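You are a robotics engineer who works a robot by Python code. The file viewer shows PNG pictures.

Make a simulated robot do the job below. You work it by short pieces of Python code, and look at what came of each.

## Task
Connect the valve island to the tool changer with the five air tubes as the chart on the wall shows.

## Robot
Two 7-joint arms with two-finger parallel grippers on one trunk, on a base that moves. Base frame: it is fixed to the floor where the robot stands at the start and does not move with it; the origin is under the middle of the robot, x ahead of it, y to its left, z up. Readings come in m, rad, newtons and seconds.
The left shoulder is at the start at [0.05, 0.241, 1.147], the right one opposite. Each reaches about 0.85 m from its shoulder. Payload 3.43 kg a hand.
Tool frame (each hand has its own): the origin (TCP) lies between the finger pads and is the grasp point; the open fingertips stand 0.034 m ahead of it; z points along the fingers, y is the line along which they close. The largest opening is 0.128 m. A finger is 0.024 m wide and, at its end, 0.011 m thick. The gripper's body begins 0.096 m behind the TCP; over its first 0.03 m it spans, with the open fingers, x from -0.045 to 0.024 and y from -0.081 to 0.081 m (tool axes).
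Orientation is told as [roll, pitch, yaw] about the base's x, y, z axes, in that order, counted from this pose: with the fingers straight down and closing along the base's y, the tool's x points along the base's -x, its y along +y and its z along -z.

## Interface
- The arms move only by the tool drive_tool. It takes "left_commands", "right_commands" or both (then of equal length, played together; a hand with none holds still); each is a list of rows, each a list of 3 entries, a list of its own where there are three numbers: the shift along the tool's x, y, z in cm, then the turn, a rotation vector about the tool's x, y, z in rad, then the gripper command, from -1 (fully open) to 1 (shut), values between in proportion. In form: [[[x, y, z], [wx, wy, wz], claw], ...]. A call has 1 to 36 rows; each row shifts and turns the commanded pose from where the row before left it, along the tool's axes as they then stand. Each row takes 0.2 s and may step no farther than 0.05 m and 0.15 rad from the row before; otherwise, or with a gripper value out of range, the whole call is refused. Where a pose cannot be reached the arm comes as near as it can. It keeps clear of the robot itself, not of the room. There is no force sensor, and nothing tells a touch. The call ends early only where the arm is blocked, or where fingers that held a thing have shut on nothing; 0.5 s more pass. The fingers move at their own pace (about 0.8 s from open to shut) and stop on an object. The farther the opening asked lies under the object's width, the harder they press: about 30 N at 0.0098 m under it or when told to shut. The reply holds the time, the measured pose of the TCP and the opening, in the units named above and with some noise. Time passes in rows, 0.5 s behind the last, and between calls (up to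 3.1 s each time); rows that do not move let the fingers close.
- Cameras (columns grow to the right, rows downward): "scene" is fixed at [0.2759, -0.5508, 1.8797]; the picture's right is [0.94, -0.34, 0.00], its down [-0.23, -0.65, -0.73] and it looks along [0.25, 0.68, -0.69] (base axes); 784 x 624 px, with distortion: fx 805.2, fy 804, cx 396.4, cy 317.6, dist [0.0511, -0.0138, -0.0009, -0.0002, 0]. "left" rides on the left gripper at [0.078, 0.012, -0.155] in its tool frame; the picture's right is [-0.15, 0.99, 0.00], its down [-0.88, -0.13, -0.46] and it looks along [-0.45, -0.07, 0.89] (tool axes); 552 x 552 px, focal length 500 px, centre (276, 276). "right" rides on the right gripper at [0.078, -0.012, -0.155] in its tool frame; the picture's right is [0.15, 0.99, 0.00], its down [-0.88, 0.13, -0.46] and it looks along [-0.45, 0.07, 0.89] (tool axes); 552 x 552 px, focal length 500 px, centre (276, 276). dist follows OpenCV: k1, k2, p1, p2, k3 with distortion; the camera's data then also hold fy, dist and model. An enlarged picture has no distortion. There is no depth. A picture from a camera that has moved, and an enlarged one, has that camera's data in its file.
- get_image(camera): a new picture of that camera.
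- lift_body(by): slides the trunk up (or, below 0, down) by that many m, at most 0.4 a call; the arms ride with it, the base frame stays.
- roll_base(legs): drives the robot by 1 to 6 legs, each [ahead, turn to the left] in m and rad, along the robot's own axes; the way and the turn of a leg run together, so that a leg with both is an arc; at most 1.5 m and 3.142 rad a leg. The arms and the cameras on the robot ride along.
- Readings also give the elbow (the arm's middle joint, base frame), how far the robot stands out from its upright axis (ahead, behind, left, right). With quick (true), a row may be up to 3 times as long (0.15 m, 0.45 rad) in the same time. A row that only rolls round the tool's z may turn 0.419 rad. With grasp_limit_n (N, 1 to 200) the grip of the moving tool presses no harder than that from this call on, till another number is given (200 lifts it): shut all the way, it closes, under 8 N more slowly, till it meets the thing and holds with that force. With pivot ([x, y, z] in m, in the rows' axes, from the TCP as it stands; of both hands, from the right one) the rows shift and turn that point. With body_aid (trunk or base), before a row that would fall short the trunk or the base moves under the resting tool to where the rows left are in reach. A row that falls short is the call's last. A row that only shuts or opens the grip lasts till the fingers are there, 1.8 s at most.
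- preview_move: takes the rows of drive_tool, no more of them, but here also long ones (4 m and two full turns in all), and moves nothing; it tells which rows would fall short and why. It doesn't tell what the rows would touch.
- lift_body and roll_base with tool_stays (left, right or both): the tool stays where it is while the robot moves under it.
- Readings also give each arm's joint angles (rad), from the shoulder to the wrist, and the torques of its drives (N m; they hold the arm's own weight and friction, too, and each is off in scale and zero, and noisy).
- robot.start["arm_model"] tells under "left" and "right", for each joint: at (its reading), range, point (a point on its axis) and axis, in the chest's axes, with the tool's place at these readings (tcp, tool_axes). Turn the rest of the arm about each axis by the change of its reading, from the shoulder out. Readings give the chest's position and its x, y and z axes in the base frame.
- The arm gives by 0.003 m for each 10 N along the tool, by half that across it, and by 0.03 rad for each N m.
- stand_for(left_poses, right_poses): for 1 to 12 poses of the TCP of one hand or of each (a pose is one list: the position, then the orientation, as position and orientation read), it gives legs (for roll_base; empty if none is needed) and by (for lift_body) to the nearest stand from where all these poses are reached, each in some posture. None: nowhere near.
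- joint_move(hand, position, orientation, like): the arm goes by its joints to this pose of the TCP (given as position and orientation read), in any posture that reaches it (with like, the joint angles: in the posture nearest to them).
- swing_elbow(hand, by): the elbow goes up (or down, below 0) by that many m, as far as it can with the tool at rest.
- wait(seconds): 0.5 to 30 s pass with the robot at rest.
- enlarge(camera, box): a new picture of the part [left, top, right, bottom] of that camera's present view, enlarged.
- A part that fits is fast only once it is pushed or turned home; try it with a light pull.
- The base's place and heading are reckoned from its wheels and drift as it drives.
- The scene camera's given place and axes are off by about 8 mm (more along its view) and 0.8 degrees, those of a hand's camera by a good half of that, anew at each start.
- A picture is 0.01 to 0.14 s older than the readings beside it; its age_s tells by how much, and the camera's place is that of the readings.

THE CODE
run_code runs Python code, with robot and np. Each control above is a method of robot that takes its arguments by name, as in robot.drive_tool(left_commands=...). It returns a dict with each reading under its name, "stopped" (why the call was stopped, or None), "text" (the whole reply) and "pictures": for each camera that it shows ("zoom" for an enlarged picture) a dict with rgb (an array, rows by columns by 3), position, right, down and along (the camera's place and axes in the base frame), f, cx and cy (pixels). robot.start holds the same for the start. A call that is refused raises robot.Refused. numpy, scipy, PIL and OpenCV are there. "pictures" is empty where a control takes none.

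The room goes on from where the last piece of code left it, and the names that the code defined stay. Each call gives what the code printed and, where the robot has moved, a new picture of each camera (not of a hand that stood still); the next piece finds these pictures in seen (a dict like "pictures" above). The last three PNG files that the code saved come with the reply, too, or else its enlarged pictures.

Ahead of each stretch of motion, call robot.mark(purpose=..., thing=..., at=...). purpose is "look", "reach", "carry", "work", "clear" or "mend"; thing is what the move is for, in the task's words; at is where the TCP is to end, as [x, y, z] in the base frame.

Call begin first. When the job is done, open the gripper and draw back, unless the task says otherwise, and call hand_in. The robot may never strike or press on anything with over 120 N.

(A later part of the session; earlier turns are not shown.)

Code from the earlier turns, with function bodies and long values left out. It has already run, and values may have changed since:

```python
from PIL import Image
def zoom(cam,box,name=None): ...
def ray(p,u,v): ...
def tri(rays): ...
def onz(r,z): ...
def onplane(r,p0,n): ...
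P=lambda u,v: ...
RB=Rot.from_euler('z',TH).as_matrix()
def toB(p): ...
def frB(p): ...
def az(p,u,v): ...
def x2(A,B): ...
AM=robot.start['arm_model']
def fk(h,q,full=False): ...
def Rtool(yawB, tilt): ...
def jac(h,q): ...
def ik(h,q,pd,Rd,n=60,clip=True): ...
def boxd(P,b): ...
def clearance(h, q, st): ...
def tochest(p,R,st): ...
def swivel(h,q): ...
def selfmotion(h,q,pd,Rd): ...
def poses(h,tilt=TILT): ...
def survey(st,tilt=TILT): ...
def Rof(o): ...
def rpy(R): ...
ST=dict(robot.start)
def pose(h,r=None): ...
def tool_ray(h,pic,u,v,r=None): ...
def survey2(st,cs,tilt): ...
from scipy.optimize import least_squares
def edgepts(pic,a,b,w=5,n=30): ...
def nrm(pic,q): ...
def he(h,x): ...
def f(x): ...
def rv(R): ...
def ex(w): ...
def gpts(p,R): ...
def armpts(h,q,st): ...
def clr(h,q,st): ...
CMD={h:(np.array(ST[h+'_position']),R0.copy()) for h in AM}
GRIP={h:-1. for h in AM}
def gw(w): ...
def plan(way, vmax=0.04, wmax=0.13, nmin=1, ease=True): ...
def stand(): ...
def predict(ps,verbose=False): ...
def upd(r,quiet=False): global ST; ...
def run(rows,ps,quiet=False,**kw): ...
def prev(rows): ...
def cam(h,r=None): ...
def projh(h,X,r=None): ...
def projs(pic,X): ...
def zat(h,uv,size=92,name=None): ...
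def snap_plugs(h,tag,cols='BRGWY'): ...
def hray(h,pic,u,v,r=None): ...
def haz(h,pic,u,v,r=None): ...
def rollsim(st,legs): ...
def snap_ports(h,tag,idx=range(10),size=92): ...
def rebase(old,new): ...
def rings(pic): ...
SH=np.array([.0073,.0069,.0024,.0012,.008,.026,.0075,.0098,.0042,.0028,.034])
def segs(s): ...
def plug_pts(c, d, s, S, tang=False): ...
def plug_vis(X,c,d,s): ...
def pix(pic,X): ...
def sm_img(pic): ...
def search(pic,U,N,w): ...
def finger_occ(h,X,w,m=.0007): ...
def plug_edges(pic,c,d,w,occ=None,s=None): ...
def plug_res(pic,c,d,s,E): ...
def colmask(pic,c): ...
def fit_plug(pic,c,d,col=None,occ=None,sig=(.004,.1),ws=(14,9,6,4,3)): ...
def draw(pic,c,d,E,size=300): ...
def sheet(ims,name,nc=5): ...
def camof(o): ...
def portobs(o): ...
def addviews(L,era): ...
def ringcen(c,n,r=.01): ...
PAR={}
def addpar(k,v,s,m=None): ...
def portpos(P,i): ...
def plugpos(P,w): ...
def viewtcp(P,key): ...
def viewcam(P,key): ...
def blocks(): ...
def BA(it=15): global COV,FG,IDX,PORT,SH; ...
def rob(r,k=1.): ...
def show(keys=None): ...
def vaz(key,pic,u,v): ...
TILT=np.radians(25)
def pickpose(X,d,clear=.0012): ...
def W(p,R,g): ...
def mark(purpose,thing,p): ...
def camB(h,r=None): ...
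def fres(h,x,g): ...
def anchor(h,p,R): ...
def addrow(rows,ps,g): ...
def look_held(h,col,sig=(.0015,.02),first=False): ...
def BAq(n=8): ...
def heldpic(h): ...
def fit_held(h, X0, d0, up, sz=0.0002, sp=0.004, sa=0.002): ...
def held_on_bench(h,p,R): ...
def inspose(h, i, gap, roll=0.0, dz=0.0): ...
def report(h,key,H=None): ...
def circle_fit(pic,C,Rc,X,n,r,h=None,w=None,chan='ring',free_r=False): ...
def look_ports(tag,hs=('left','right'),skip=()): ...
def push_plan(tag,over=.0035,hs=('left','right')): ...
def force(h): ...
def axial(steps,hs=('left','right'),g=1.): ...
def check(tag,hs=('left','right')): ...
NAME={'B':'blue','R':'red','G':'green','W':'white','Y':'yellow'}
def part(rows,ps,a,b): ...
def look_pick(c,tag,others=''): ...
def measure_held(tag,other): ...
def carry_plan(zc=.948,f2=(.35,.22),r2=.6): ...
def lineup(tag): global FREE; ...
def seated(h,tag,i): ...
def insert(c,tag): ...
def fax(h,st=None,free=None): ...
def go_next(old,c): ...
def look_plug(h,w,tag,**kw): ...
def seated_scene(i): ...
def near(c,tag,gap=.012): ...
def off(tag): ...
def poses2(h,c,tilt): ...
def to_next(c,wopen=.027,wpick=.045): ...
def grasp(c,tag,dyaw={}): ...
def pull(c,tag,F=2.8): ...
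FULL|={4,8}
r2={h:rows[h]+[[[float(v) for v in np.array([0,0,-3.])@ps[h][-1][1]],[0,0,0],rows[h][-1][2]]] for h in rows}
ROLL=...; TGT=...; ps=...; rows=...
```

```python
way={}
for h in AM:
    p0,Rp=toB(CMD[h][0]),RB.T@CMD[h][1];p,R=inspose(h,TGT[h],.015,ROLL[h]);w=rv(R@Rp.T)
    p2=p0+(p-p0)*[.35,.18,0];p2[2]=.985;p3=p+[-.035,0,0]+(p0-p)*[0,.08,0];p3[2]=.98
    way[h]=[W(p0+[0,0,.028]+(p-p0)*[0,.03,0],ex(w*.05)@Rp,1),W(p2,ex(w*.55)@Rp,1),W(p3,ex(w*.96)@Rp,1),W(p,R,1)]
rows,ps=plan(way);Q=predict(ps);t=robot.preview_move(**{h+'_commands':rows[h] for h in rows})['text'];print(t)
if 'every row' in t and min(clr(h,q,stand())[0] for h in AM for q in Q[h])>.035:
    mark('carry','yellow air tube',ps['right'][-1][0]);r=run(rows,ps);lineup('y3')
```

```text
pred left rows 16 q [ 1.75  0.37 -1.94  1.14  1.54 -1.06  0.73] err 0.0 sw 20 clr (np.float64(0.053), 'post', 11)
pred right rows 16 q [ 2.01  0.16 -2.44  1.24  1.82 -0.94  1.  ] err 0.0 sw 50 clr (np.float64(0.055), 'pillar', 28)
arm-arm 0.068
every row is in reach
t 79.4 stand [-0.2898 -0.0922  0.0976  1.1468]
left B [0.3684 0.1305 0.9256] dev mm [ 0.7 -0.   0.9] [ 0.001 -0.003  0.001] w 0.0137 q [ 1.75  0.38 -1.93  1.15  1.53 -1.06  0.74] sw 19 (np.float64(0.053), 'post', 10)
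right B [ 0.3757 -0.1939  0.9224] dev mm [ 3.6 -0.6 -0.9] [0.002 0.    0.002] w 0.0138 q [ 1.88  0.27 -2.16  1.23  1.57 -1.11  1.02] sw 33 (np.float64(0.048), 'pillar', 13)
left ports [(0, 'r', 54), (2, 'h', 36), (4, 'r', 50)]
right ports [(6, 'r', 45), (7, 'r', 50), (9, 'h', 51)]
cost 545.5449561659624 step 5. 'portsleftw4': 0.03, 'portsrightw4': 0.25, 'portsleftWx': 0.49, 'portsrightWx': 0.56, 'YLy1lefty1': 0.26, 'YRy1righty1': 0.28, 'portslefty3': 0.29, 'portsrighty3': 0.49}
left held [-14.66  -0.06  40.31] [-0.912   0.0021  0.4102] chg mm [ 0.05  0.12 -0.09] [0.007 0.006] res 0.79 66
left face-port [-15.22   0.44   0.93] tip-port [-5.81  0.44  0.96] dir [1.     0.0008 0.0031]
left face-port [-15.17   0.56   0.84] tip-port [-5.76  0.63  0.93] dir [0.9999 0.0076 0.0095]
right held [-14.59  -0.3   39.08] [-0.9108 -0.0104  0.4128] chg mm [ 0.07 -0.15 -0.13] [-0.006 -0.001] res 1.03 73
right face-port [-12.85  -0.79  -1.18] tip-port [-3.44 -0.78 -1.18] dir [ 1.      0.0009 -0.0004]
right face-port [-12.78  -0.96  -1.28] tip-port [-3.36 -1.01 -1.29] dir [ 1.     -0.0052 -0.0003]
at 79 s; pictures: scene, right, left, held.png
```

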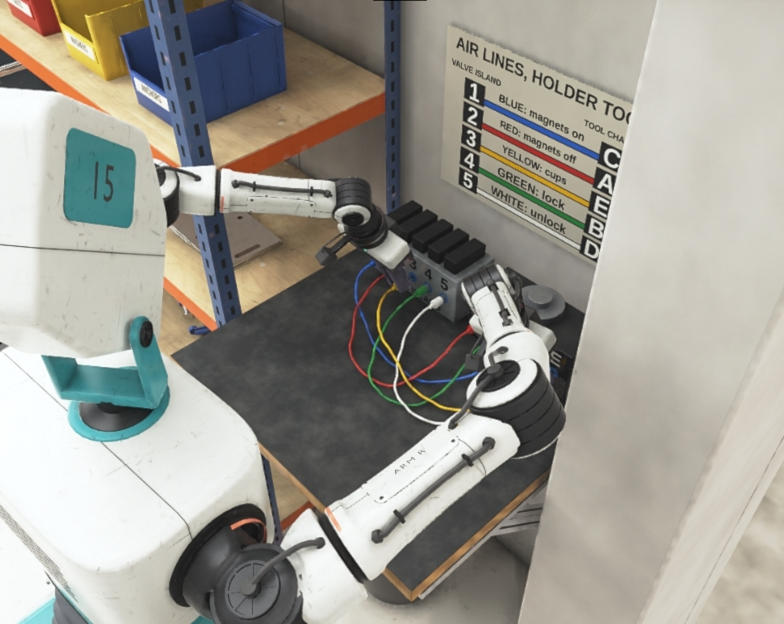

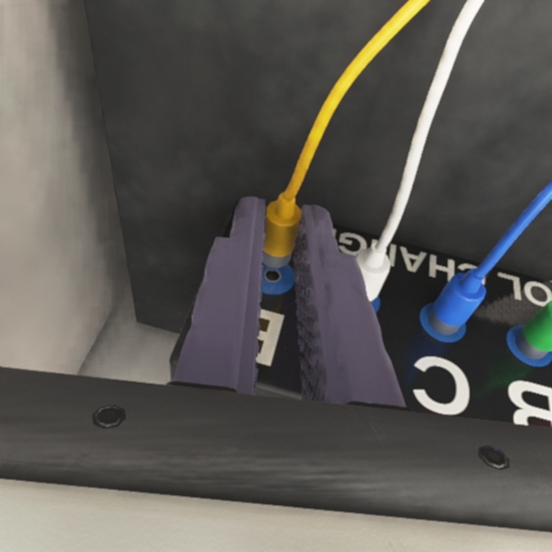

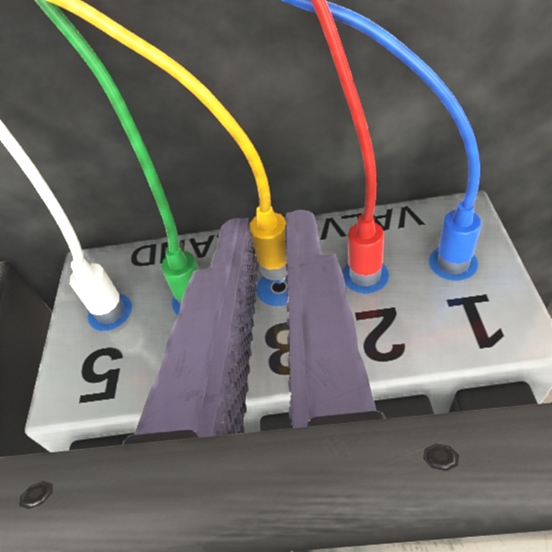

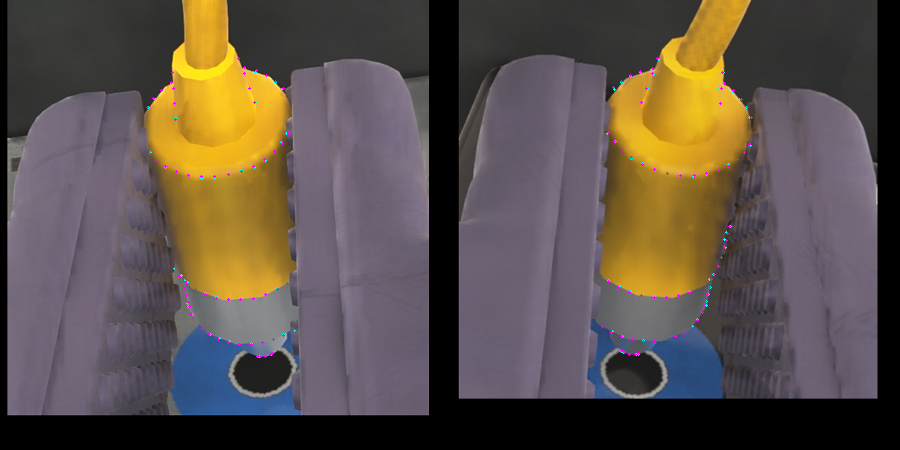

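```python
sheet([seated('left','y3',i) for i in (0,1,4)]+[seated('right','y3',7)],'seat',4)
insert('Y','y3');print([fax(h) for h in AM])
```

```text
port 0 gap mm 0.01 side 0.09 lean [0.013 0.002] res 0.88 112
port 1 gap mm 0.66 side -0.02 lean [0.01  0.017] res 1.07 89
port 4 gap mm 0.28 side 0.19 lean [-0.006  0.003] res 0.54 102
port 7 gap mm 0.14 side 0.05 lean [0.01  0.004] res 0.86 112
left ports [(0, 'r', 48), (4, 'r', 53)]
right ports [(6, 'r', 36), (7, 'r', 51)]
cost 548.5237254884056 step 2. ortsleftWx': 0.48, 'portsrightWx': 0.55, 'YLy1lefty1': 0.26, 'YRy1righty1': 0.28, 'portslefty3': 0.29, 'portsrighty3': 0.49, 'portslefty3a': 0.04, 'portsrighty3a': 0.11}
left face-port [-3.94 -0.48  0.54] tip-port [ 5.48 -0.46  0.46] dir [ 1.      0.0017 -0.0086]
force [ 9.4 -0.8 -0.9]
right face-port [-5.26  0.39  0.02] tip-port [ 4.15  0.35 -0.09] dir [ 0.9999 -0.0046 -0.0115]
force [6.8 1.8 2. ]
t 82.1 stand [-0.2939 -0.0932  0.0936  1.1459]
left B [0.3851 0.1298 0.9264] dev mm [-9.5 -1.   1.8] [ 0.003  0.026 -0.001] w 0.0137 q [ 1.71  0.3  -1.89  0.96  1.58 -1.1   0.62] sw 18 (np.float64(0.061), 'coil', 18)
right B [ 0.3878 -0.1922  0.9239] dev mm [-11.2   1.    0.6] [-0.003  0.022 -0.007] w 0.0138 q [ 1.83  0.22 -2.13  1.08  1.61 -1.14  0.92] sw 32 (np.float64(0.046), 'pillar', 13)
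left ports [(0, 'r', 52), (1, 'r', 37), (4, 'r', 53)]
right ports [(7, 'r', 49)]
cost 552.2636752264998 step 4. 1lefty1': 0.26, 'YRy1righty1': 0.28, 'portslefty3': 0.27, 'portsrighty3': 0.49, 'portslefty3a': 0.04, 'portsrighty3a': 0.11, 'portslefty3b': 0.45, 'portsrighty3b': 0.02}
left held [-13.83   0.03  40.08] [-0.8958  0.0038  0.4444] chg mm [-0.8   0.21 -0.23] [ 0.009 -0.032] res 0.63 60
left face-port [-0.15 -0.13  0.21] tip-port [ 9.25 -0.04 -0.3 ] dir [ 0.9985  0.0088 -0.0542]
force [19.1 -0.7 -0.3]
right held [-14.39  -0.25  38.96] [-0.9085 -0.0072  0.4178] chg mm [-0.16 -0.11 -0.11] [-0.003 -0.006] res 0.69 63
right face-port [ 0.09  0.19 -0.15] tip-port [ 9.5   0.09 -0.42] dir [ 0.9996 -0.0105 -0.0278]
force [16.3  3.8  0.4]
[19.174736205959995, 17.30409612357742]
at 82 s; pictures: scene, right, left, seat.png, held.png
```

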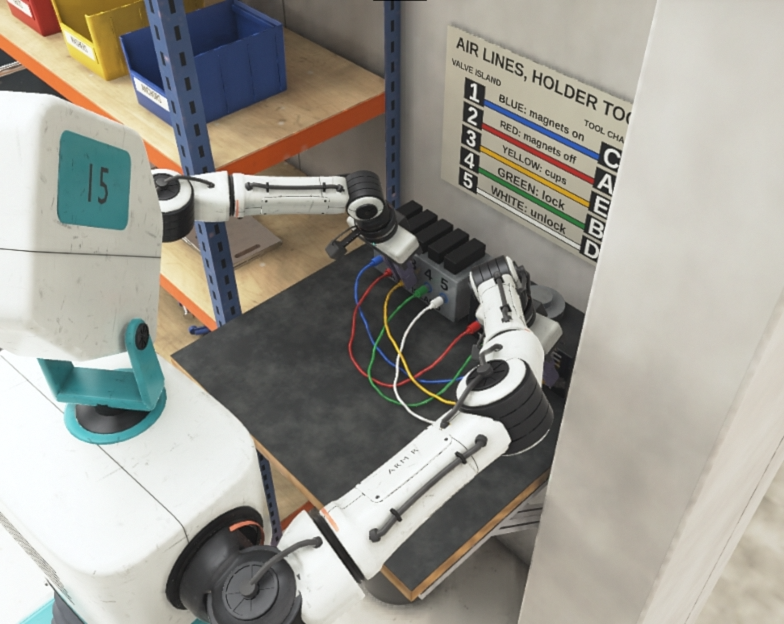

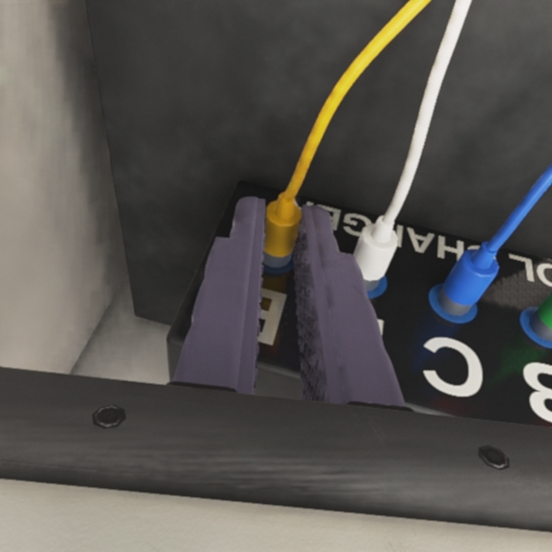

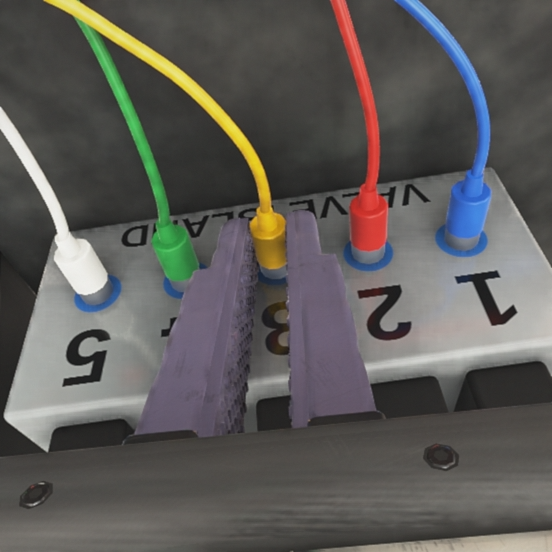

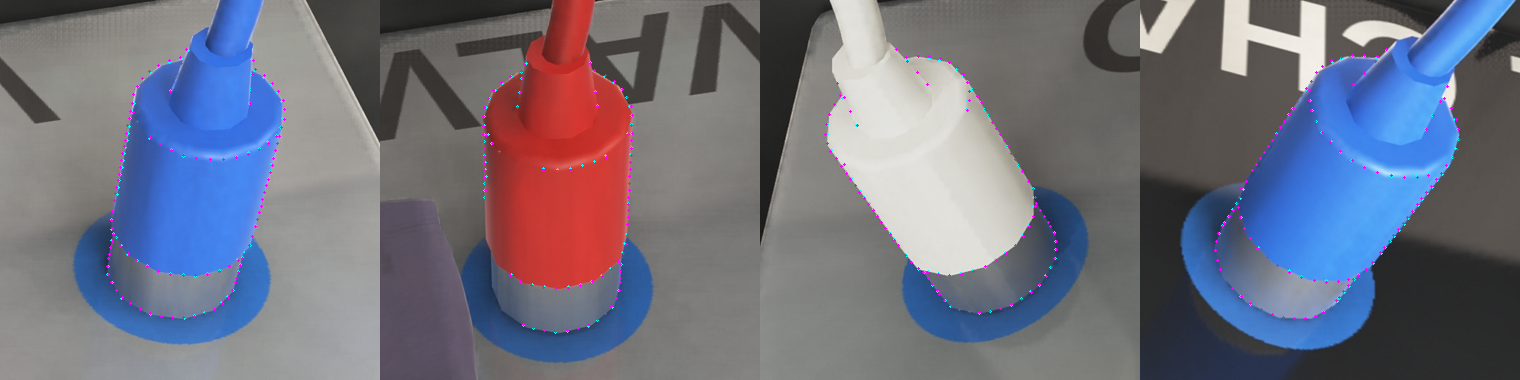

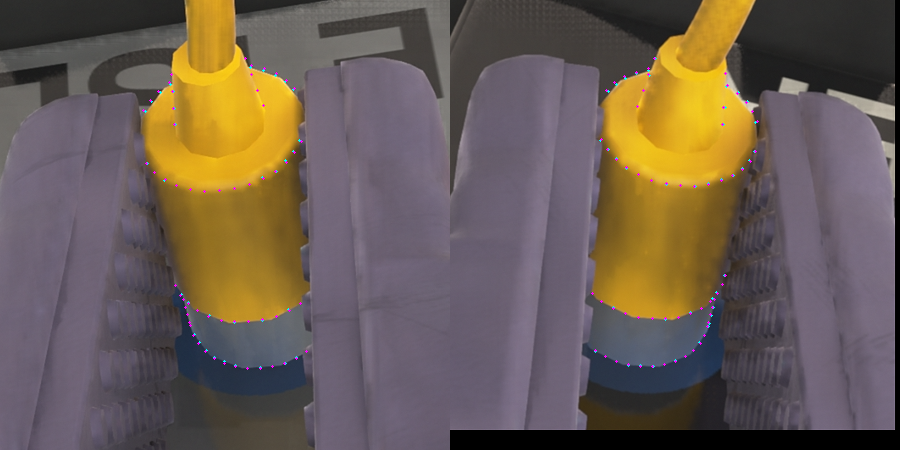

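```python
pull('Y','y4',F=2.5);FULL|={2,9}
```

```text
back {'left': 0.01204152011442222, 'right': 0.013946546565899592}
t 83.0 stand [-0.289  -0.092   0.0936  1.1455]
left B [0.3845 0.13   0.9261] dev mm [ 1.9 -0.7  1.5] [ 0.002  0.004 -0.   ] w 0.0137 q [ 1.72  0.33 -1.9   1.04  1.54 -1.08  0.67] sw 18 (np.float64(0.055), 'post', 10)
right B [ 0.3874 -0.1911  0.9237] dev mm [2.2 2.3 0.4] [ 0.001 -0.008 -0.005] w 0.0138 q [ 1.85  0.26 -2.14  1.16  1.56 -1.12  0.98] sw 32 (np.float64(0.044), 'pillar', 13)
left ports [(0, 'r', 48), (1, 'r', 36), (4, 'r', 53)]
right ports [(6, 'r', 37), (7, 'r', 50)]
cost 561.6364280405395 step 3. slefty3': 0.25, 'portsrighty3': 0.5, 'portslefty3a': 0.04, 'portsrighty3a': 0.12, 'portslefty3b': 0.43, 'portsrighty3b': 0.02, 'portslefty4': 0.43, 'portsrighty4': 0.14}
left held [-13.87   0.03  40.08] [-0.8972  0.0036  0.4417] chg mm [-0.77  0.2  -0.22] [ 0.008 -0.029] res 0.72 60
left face-port [-0.09 -0.14  0.13] tip-port [ 9.31 -0.05 -0.15] dir [ 0.9995  0.0096 -0.0293]
force [ 0.7 -0.6  1.1]
right held [-14.51  -0.2   39.09] [-0.9096 -0.0053  0.4155] chg mm [-0.   -0.05 -0.17] [-0.001 -0.004] res 0.81 63
right face-port [ 0.23  0.22 -0.28] tip-port [ 9.64  0.17 -0.24] dir [ 1.     -0.0051  0.0039]
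force [-4.6  1.4  1.4]
axial N [1.261650905268821, -3.5750499815607504]
at 83 s; pictures: scene, held.png
```

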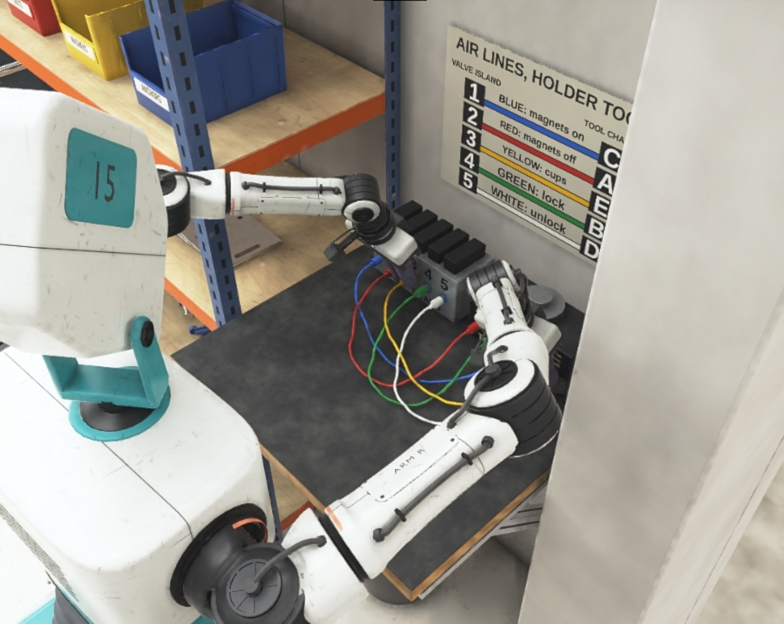

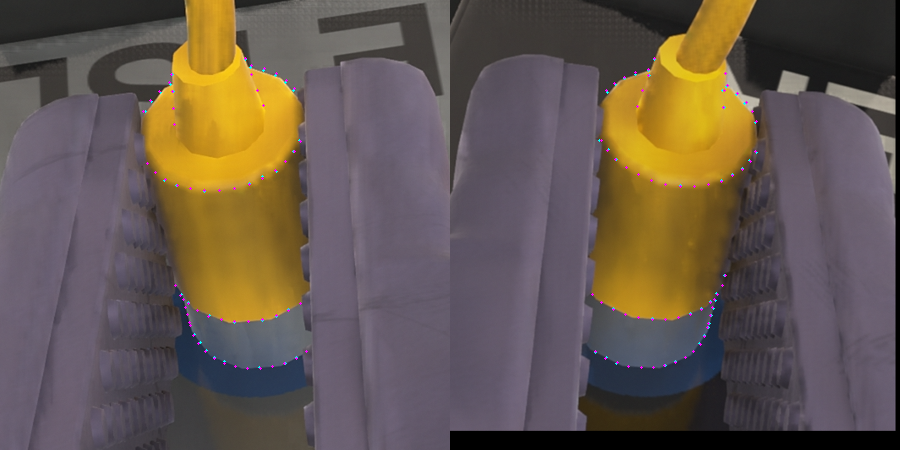

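```python
way={};g0=dict(GRIP)
for h,v in (('left',.12),('right',-.14)):
    p0,Rp=toB(CMD[h][0]),RB.T@CMD[h][1];GRIP[h]=gw(.027)
    way[h]=[W(p0-Rp[:,2]*.035,Rp,gw(.027)),W(np.array([.22,v,1.06]),Rtool(0,TILT),-1)]
rows,ps=plan(way);GRIP.update(g0)
for h in rows:rows[h].insert(0,[[0,0,0],[0,0,0],gw(.027)]);ps[h].insert(0,CMD[h])
predict(ps);prev(rows);print([round(r_[2],2) for r_ in rows['left']],[round(p[2],3) for p,R in ps['left']])
mark('clear','yellow air tube',ps['right'][2][0]);run(*part(rows,ps,0,3))
look_ports('Yx');BAq(4);ims=[]
for h,ii in (('left',(0,1,2,3,4)),('right',(7,9))):
    for i in ii:
        try:ims.append(seated(h,'Yx',i))
        except Exception as e:print(i,'not seen')
sheet(ims,'seat',4)
```

```text
pred left rows 8 q [ 2.1   0.7  -1.83  1.83  1.61 -1.33  1.02] err 0.0 sw 15 clr (np.float64(0.053), 'post', 10)
pred right rows 8 q [ 2.25  0.44 -1.97  1.82  1.71 -1.28  1.4 ] err 0.0 sw 30 clr (np.float64(0.045), 'pillar', 13)
arm-arm 0.09
preview: every row is in reach
[0.58, 0.58, 0.56, 0.4, 0.08, -0.4, -0.79, -1.0] [np.float64(0.925), np.float64(0.941), np.float64(0.969), np.float64(0.998), np.float64(1.024), np.float64(1.046), np.float64(1.056), np.float64(1.06)]
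t 84.5 stand [-0.2903 -0.0935  0.0936  1.1469]
left B [0.3594 0.1275 0.9681] dev mm [ 0.3 -1.1 -0.4] [ 0.003  0.003 -0.001] w 0.0267 q [ 1.81  0.4  -1.88  1.19  1.54 -1.15  0.74] sw 17 (np.float64(0.056), 'post', 10)
right B [ 0.359  -0.1826  0.9674] dev mm [-2.7  2.4  0.5] [ 0.006 -0.001 -0.003] w 0.0277 q [ 1.97  0.28 -2.13  1.29  1.61 -1.18  1.03] sw 33 (np.float64(0.058), 'pillar', 13)
left ports [(0, 'r', 54), (2, 'r', 52), (4, 'r', 54)]
right ports [(6, 'r', 53), (7, 'r', 51), (9, 'r', 41)]
cost 568.348116710819 step 4.4 lefty3a': 0.04, 'portsrighty3a': 0.12, 'portslefty3b': 0.42, 'portsrighty3b': 0.02, 'portslefty4': 0.42, 'portsrighty4': 0.13, 'portsleftYx': 0.31, 'portsrightYx': 0.13}
port 0 gap mm -0.01 side 0.03 lean [ 0.01  -0.002] res 1.02 113
port 1 gap mm 0.67 side -0.06 lean [0.006 0.01 ] res 0.91 105
port 2 gap mm -0.33 side -0.11 lean [ 0.014 -0.025] res 0.82 112
port 3 gap mm -0.41 side 0.26 lean [0.007 0.003] res 0.98 72
port 4 gap mm 0.22 side 0.1 lean [-0.006 -0.   ] res 0.92 98
port 7 gap mm 0.06 side 0.15 lean [0.007 0.002] res 0.73 113
port 9 gap mm 0.09 side 0.27 lean [-0.007 -0.006] res 0.69 112
at 85 s; pictures: scene, right, left, seat.png
```

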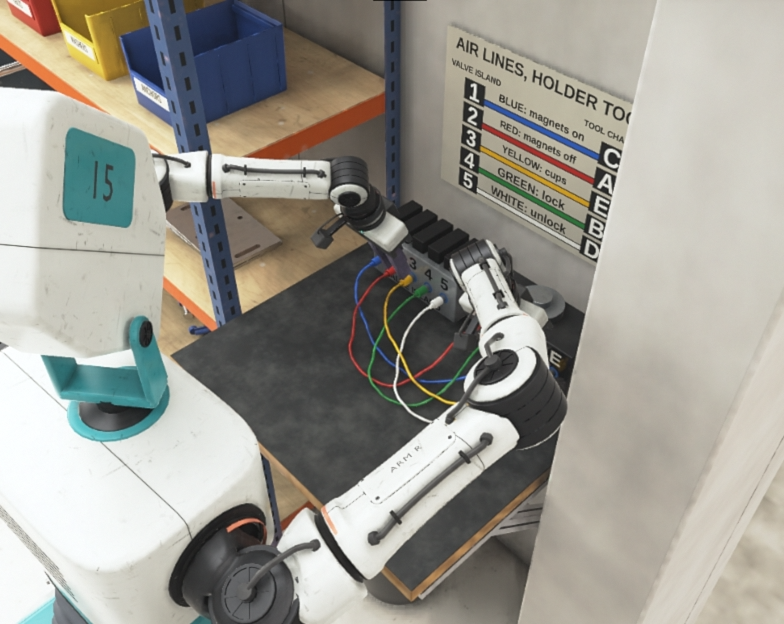

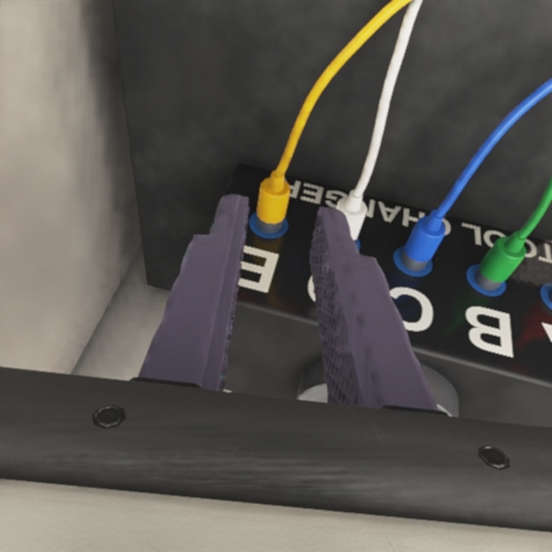

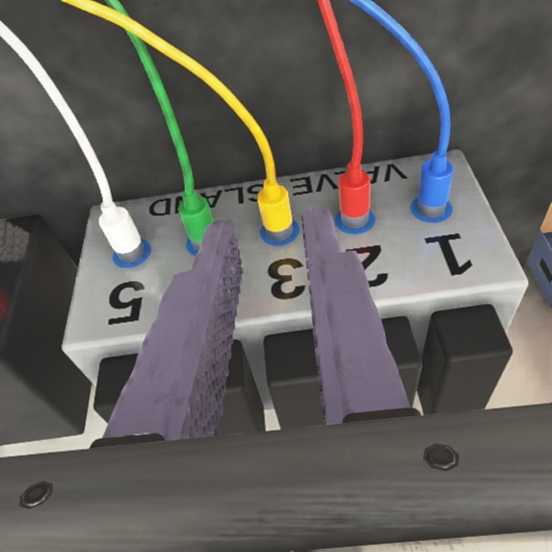

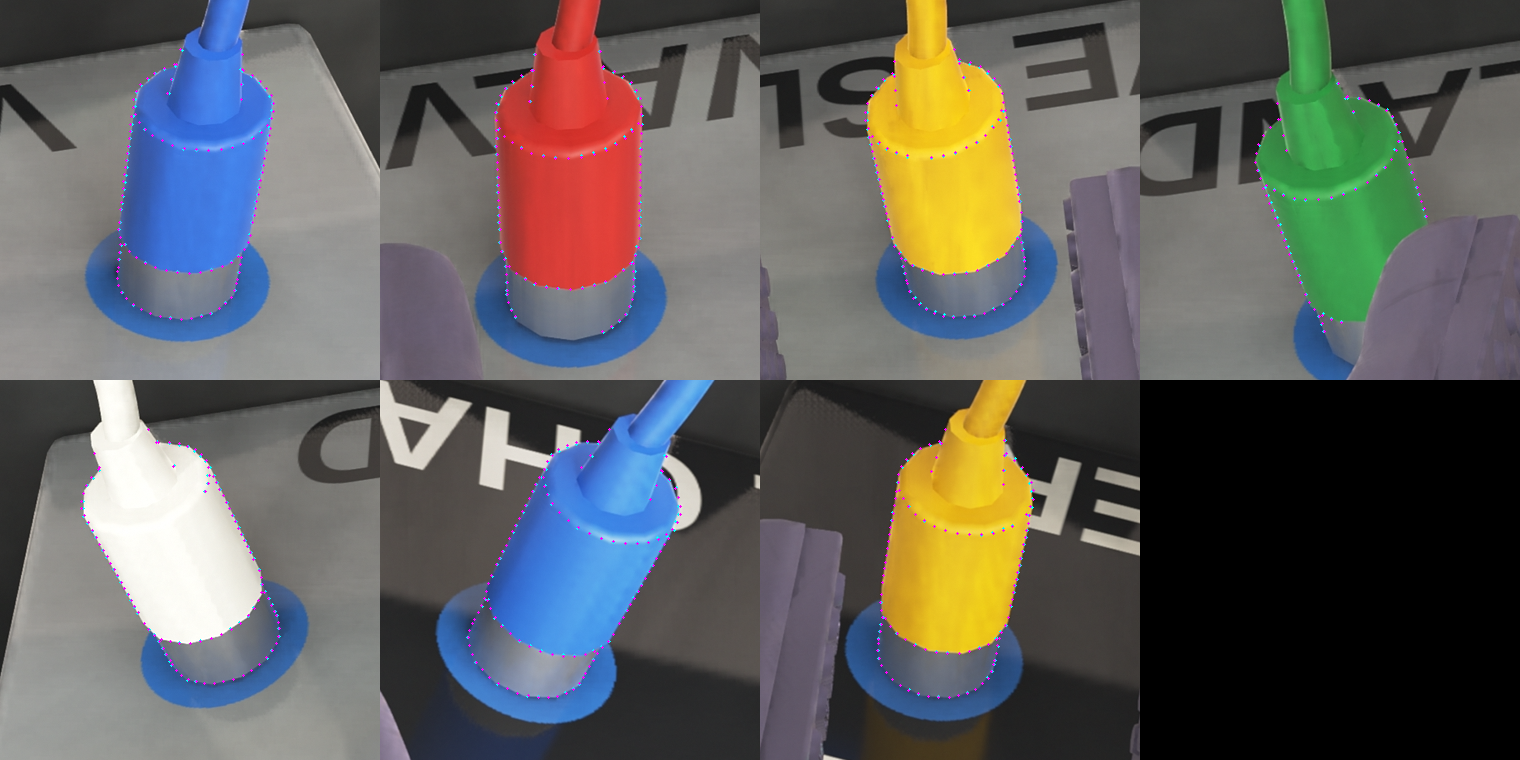

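```python
def seated2(h,tag,i):
    X,n=portpos(PAR,i);e1=np.cross([0,0,1],n);vs=[]
    for key in ((h,tag),('scene','')):
        C,Rc=viewcam(PAR,key);m=(X-n*.014-C)@Rc
        pic=zat(h,m[:2]/m[2]*500+276,100) if key[0]==h else zat('scene',m[:2]/m[2]*805+[396.4,317.6],104)
        o=circle_fit(pic,C,Rc,X,n,.0106,*((h,ST[h+'_width']) if key[0]==h else ()))
        if o and o[2]>35:pic['cx']+=o[1][0];pic['cy']+=o[1][1]
        vs.append((pic,C,Rc,(h,ST[h+'_width']) if key[0]==h else None))
    def uc(x,v):
        d=n+x[3]*e1+[0,0,x[4]];return (X+(x[0]*n+x[1]*e1+[0,0,x[2]])*.01-v[1])@v[2],d/np.linalg.norm(d)@v[2]
    x=np.zeros(5)
    for w in (12,8,5,4,3):
        Es=[]
        for v in vs:E=plug_edges(v[0],*uc(x,v),w if v[3] else max(3,w/2),v[3]);k=np.isin(E[0][:,1],(0,1));Es.append(tuple(e[k] for e in E))
        x=least_squares(lambda x:np.concatenate([rob(plug_res(v[0],*uc(x,v),SH,E)*(1 if v[3] else 2),max(1,w/4)) for v,E in zip(vs,Es)]),x).x
    print('port',i+1,'gap mm',round(-x[0]*10,2),'side,up',(x[1:3]*10).round(2),'lean deg',np.degrees(x[3:]).round(1),[np.median(np.abs(plug_res(v[0],*uc(x,v),SH,E))).round(2) for v,E in zip(vs,Es)]);return draw(vs[1][0],*uc(x,vs[1]),Es[1],size=380)
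sheet([seated2('left','Yx',i) for i in (0,1,2,4)],'seat',4)
```

```text
port 1 gap mm 0.08 side,up [ 0.03 -0.03] lean deg [ 0.3 -0.6] [np.float64(0.8), np.float64(0.7)]
port 2 gap mm -0.01 side,up [ 0.2  -0.45] lean deg [0.5 1.4] [np.float64(0.82), np.float64(1.11)]
port 3 gap mm 0.18 side,up [0.03 0.13] lean deg [ 1.2 -2.5] [np.float64(0.52), np.float64(0.26)]
port 5 gap mm 0.03 side,up [ 0.08 -0.21] lean deg [0.  0.1] [np.float64(0.88), np.float64(0.25)]
at 85 s; pictures: seat.png
```

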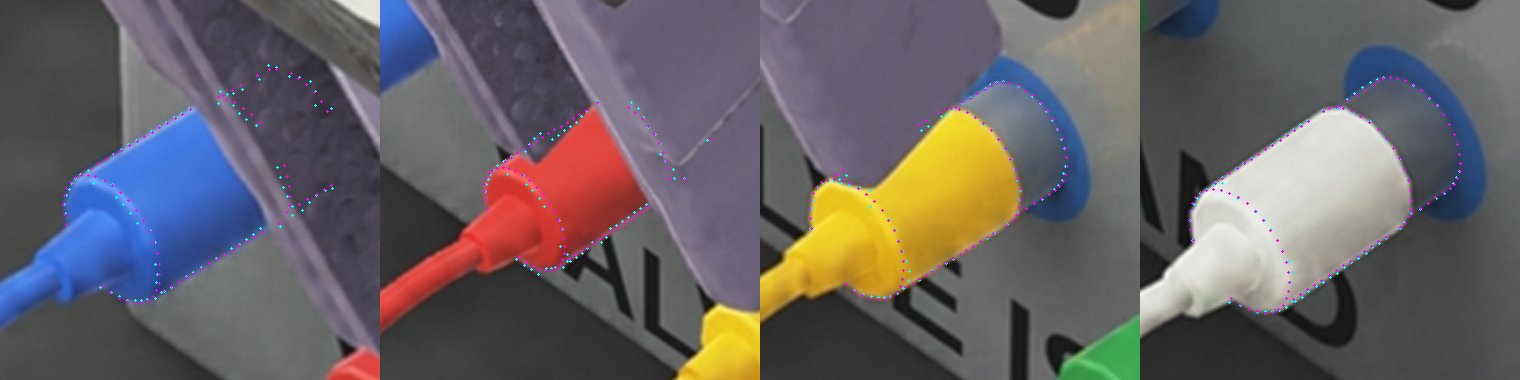

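```python
mark('clear','air tubes',ps['right'][-1][0]);run(*part(rows,ps,3,None))
look_ports('end');BAq(4)
for h,ii in (('left',range(5)),('right',range(5,10))):
    for i in ii:
        try:seated(h,'end',i)
        except Exception as e:print(i,'not seen')
sheet([seated2('left','end',i) for i in (0,1,2)],'seat',3)
A=zoom('left',[90,100,450,360])['rgb'];B=zoom('right',[110,100,470,360])['rgb']
Image.fromarray(np.hstack([A[::-1,::-1],B[::-1,::-1]])).save('final.png')
```

```text
t 86.0 stand [-0.2905 -0.0933  0.0936  1.1467]
left B [0.2196 0.1214 1.0628] dev mm [-0.4  1.4  2.8] [-0.004 -0.003 -0.008] w 0.128 q [ 2.11  0.7  -1.84  1.82  1.62 -1.31  1.01] sw 15 (np.float64(0.092), 'post', 13)
right B [ 0.217  -0.1391  1.0603] dev mm [-3.   0.9  0.3] [ 0.005 -0.007 -0.001] w 0.1276 q [ 2.27  0.44 -1.99  1.84  1.72 -1.26  1.41] sw 31 (np.float64(0.104), 'pillar', 18)
left ports [(0, 'r', 54), (1, 'r', 53), (2, 'r', 52), (3, 'r', 53), (4, 'r', 52)]
right ports [(5, 'r', 53), (6, 'r', 53), (7, 'r', 54), (8, 'r', 53), (9, 'r', 52)]
cost 574.156095818805 step 1.8 slefty3b': 0.43, 'portsrighty3b': 0.02, 'portslefty4': 0.43, 'portsrighty4': 0.13, 'portsleftYx': 0.31, 'portsrightYx': 0.13, 'portsleftend': 0.45, 'portsrightend': 0.4}
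port 0 gap mm 0.02 side 0.0 lean [ 0.007 -0.001] res 0.52 112
port 1 gap mm 0.7 side -0.01 lean [0.008 0.013] res 0.52 111
port 2 gap mm -0.45 side -0.12 lean [ 0.012 -0.003] res 0.71 113
port 3 gap mm 0.04 side 0.07 lean [-0.    -0.005] res 0.52 113
port 4 gap mm 0.29 side -0.02 lean [-0.008 -0.002] res 0.48 97
port 5 gap mm -0.15 side 0.19 lean [ 0.    -0.013] res 0.56 113
port 6 gap mm -0.04 side 0.22 lean [ 0.002 -0.004] res 0.46 113
port 7 gap mm 0.21 side 0.03 lean [0.002 0.001] res 0.51 112
port 8 gap mm 0.04 side -0.03 lean [ 0.004 -0.004] res 0.5 101
port 9 gap mm 0.09 side 0.18 lean [-0.007 -0.003] res 0.49 113
port 1 gap mm -1.54 side,up [ 0.29 -1.27] lean deg [0.5 0.3] [np.float64(0.49), np.float64(1.51)]
port 2 gap mm -0.4 side,up [ 0.14 -0.66] lean deg [0.5 1.7] [np.float64(0.53), np.float64(0.12)]
port 3 gap mm 0.67 side,up [0.01 0.56] lean deg [ 1.  -2.5] [np.float64(0.46), np.float64(1.52)]
at 86 s; pictures: scene, right, left, seat.png, final.png
```

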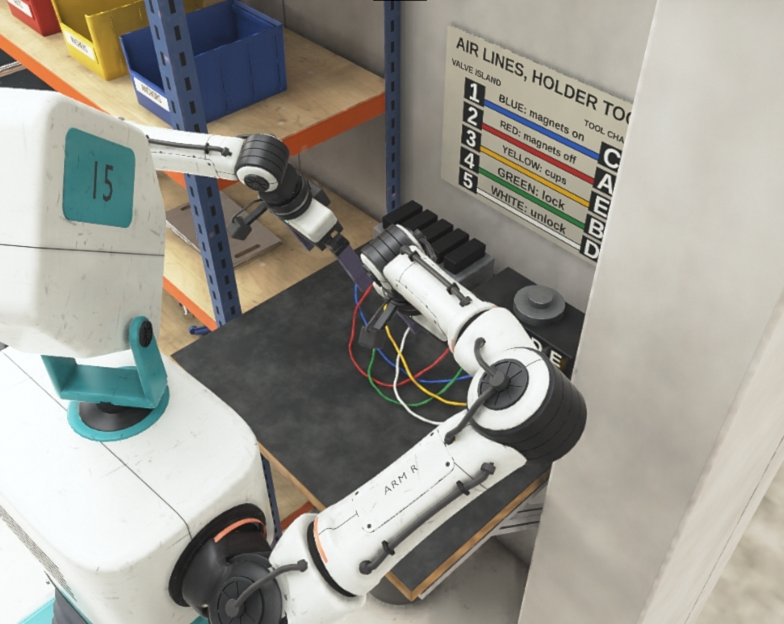

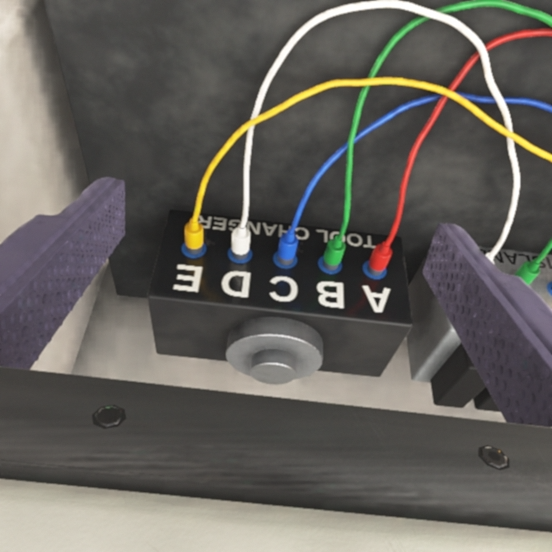

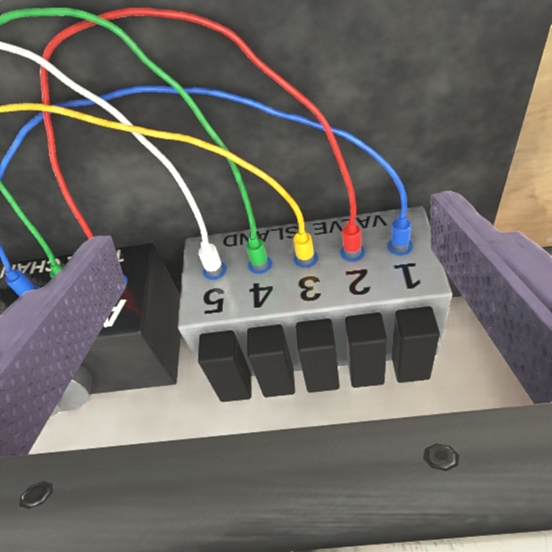

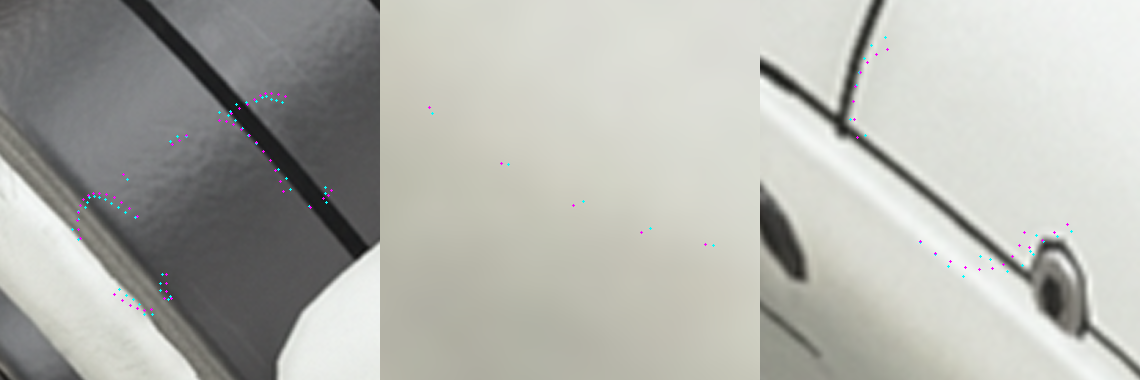

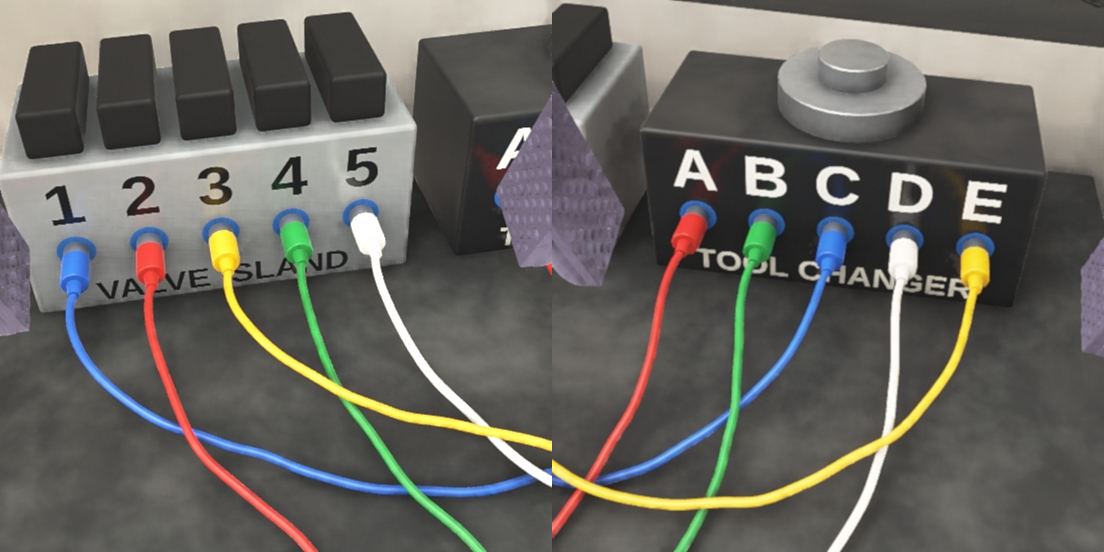

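Request:
hand_in()

```text
Handed in.
```

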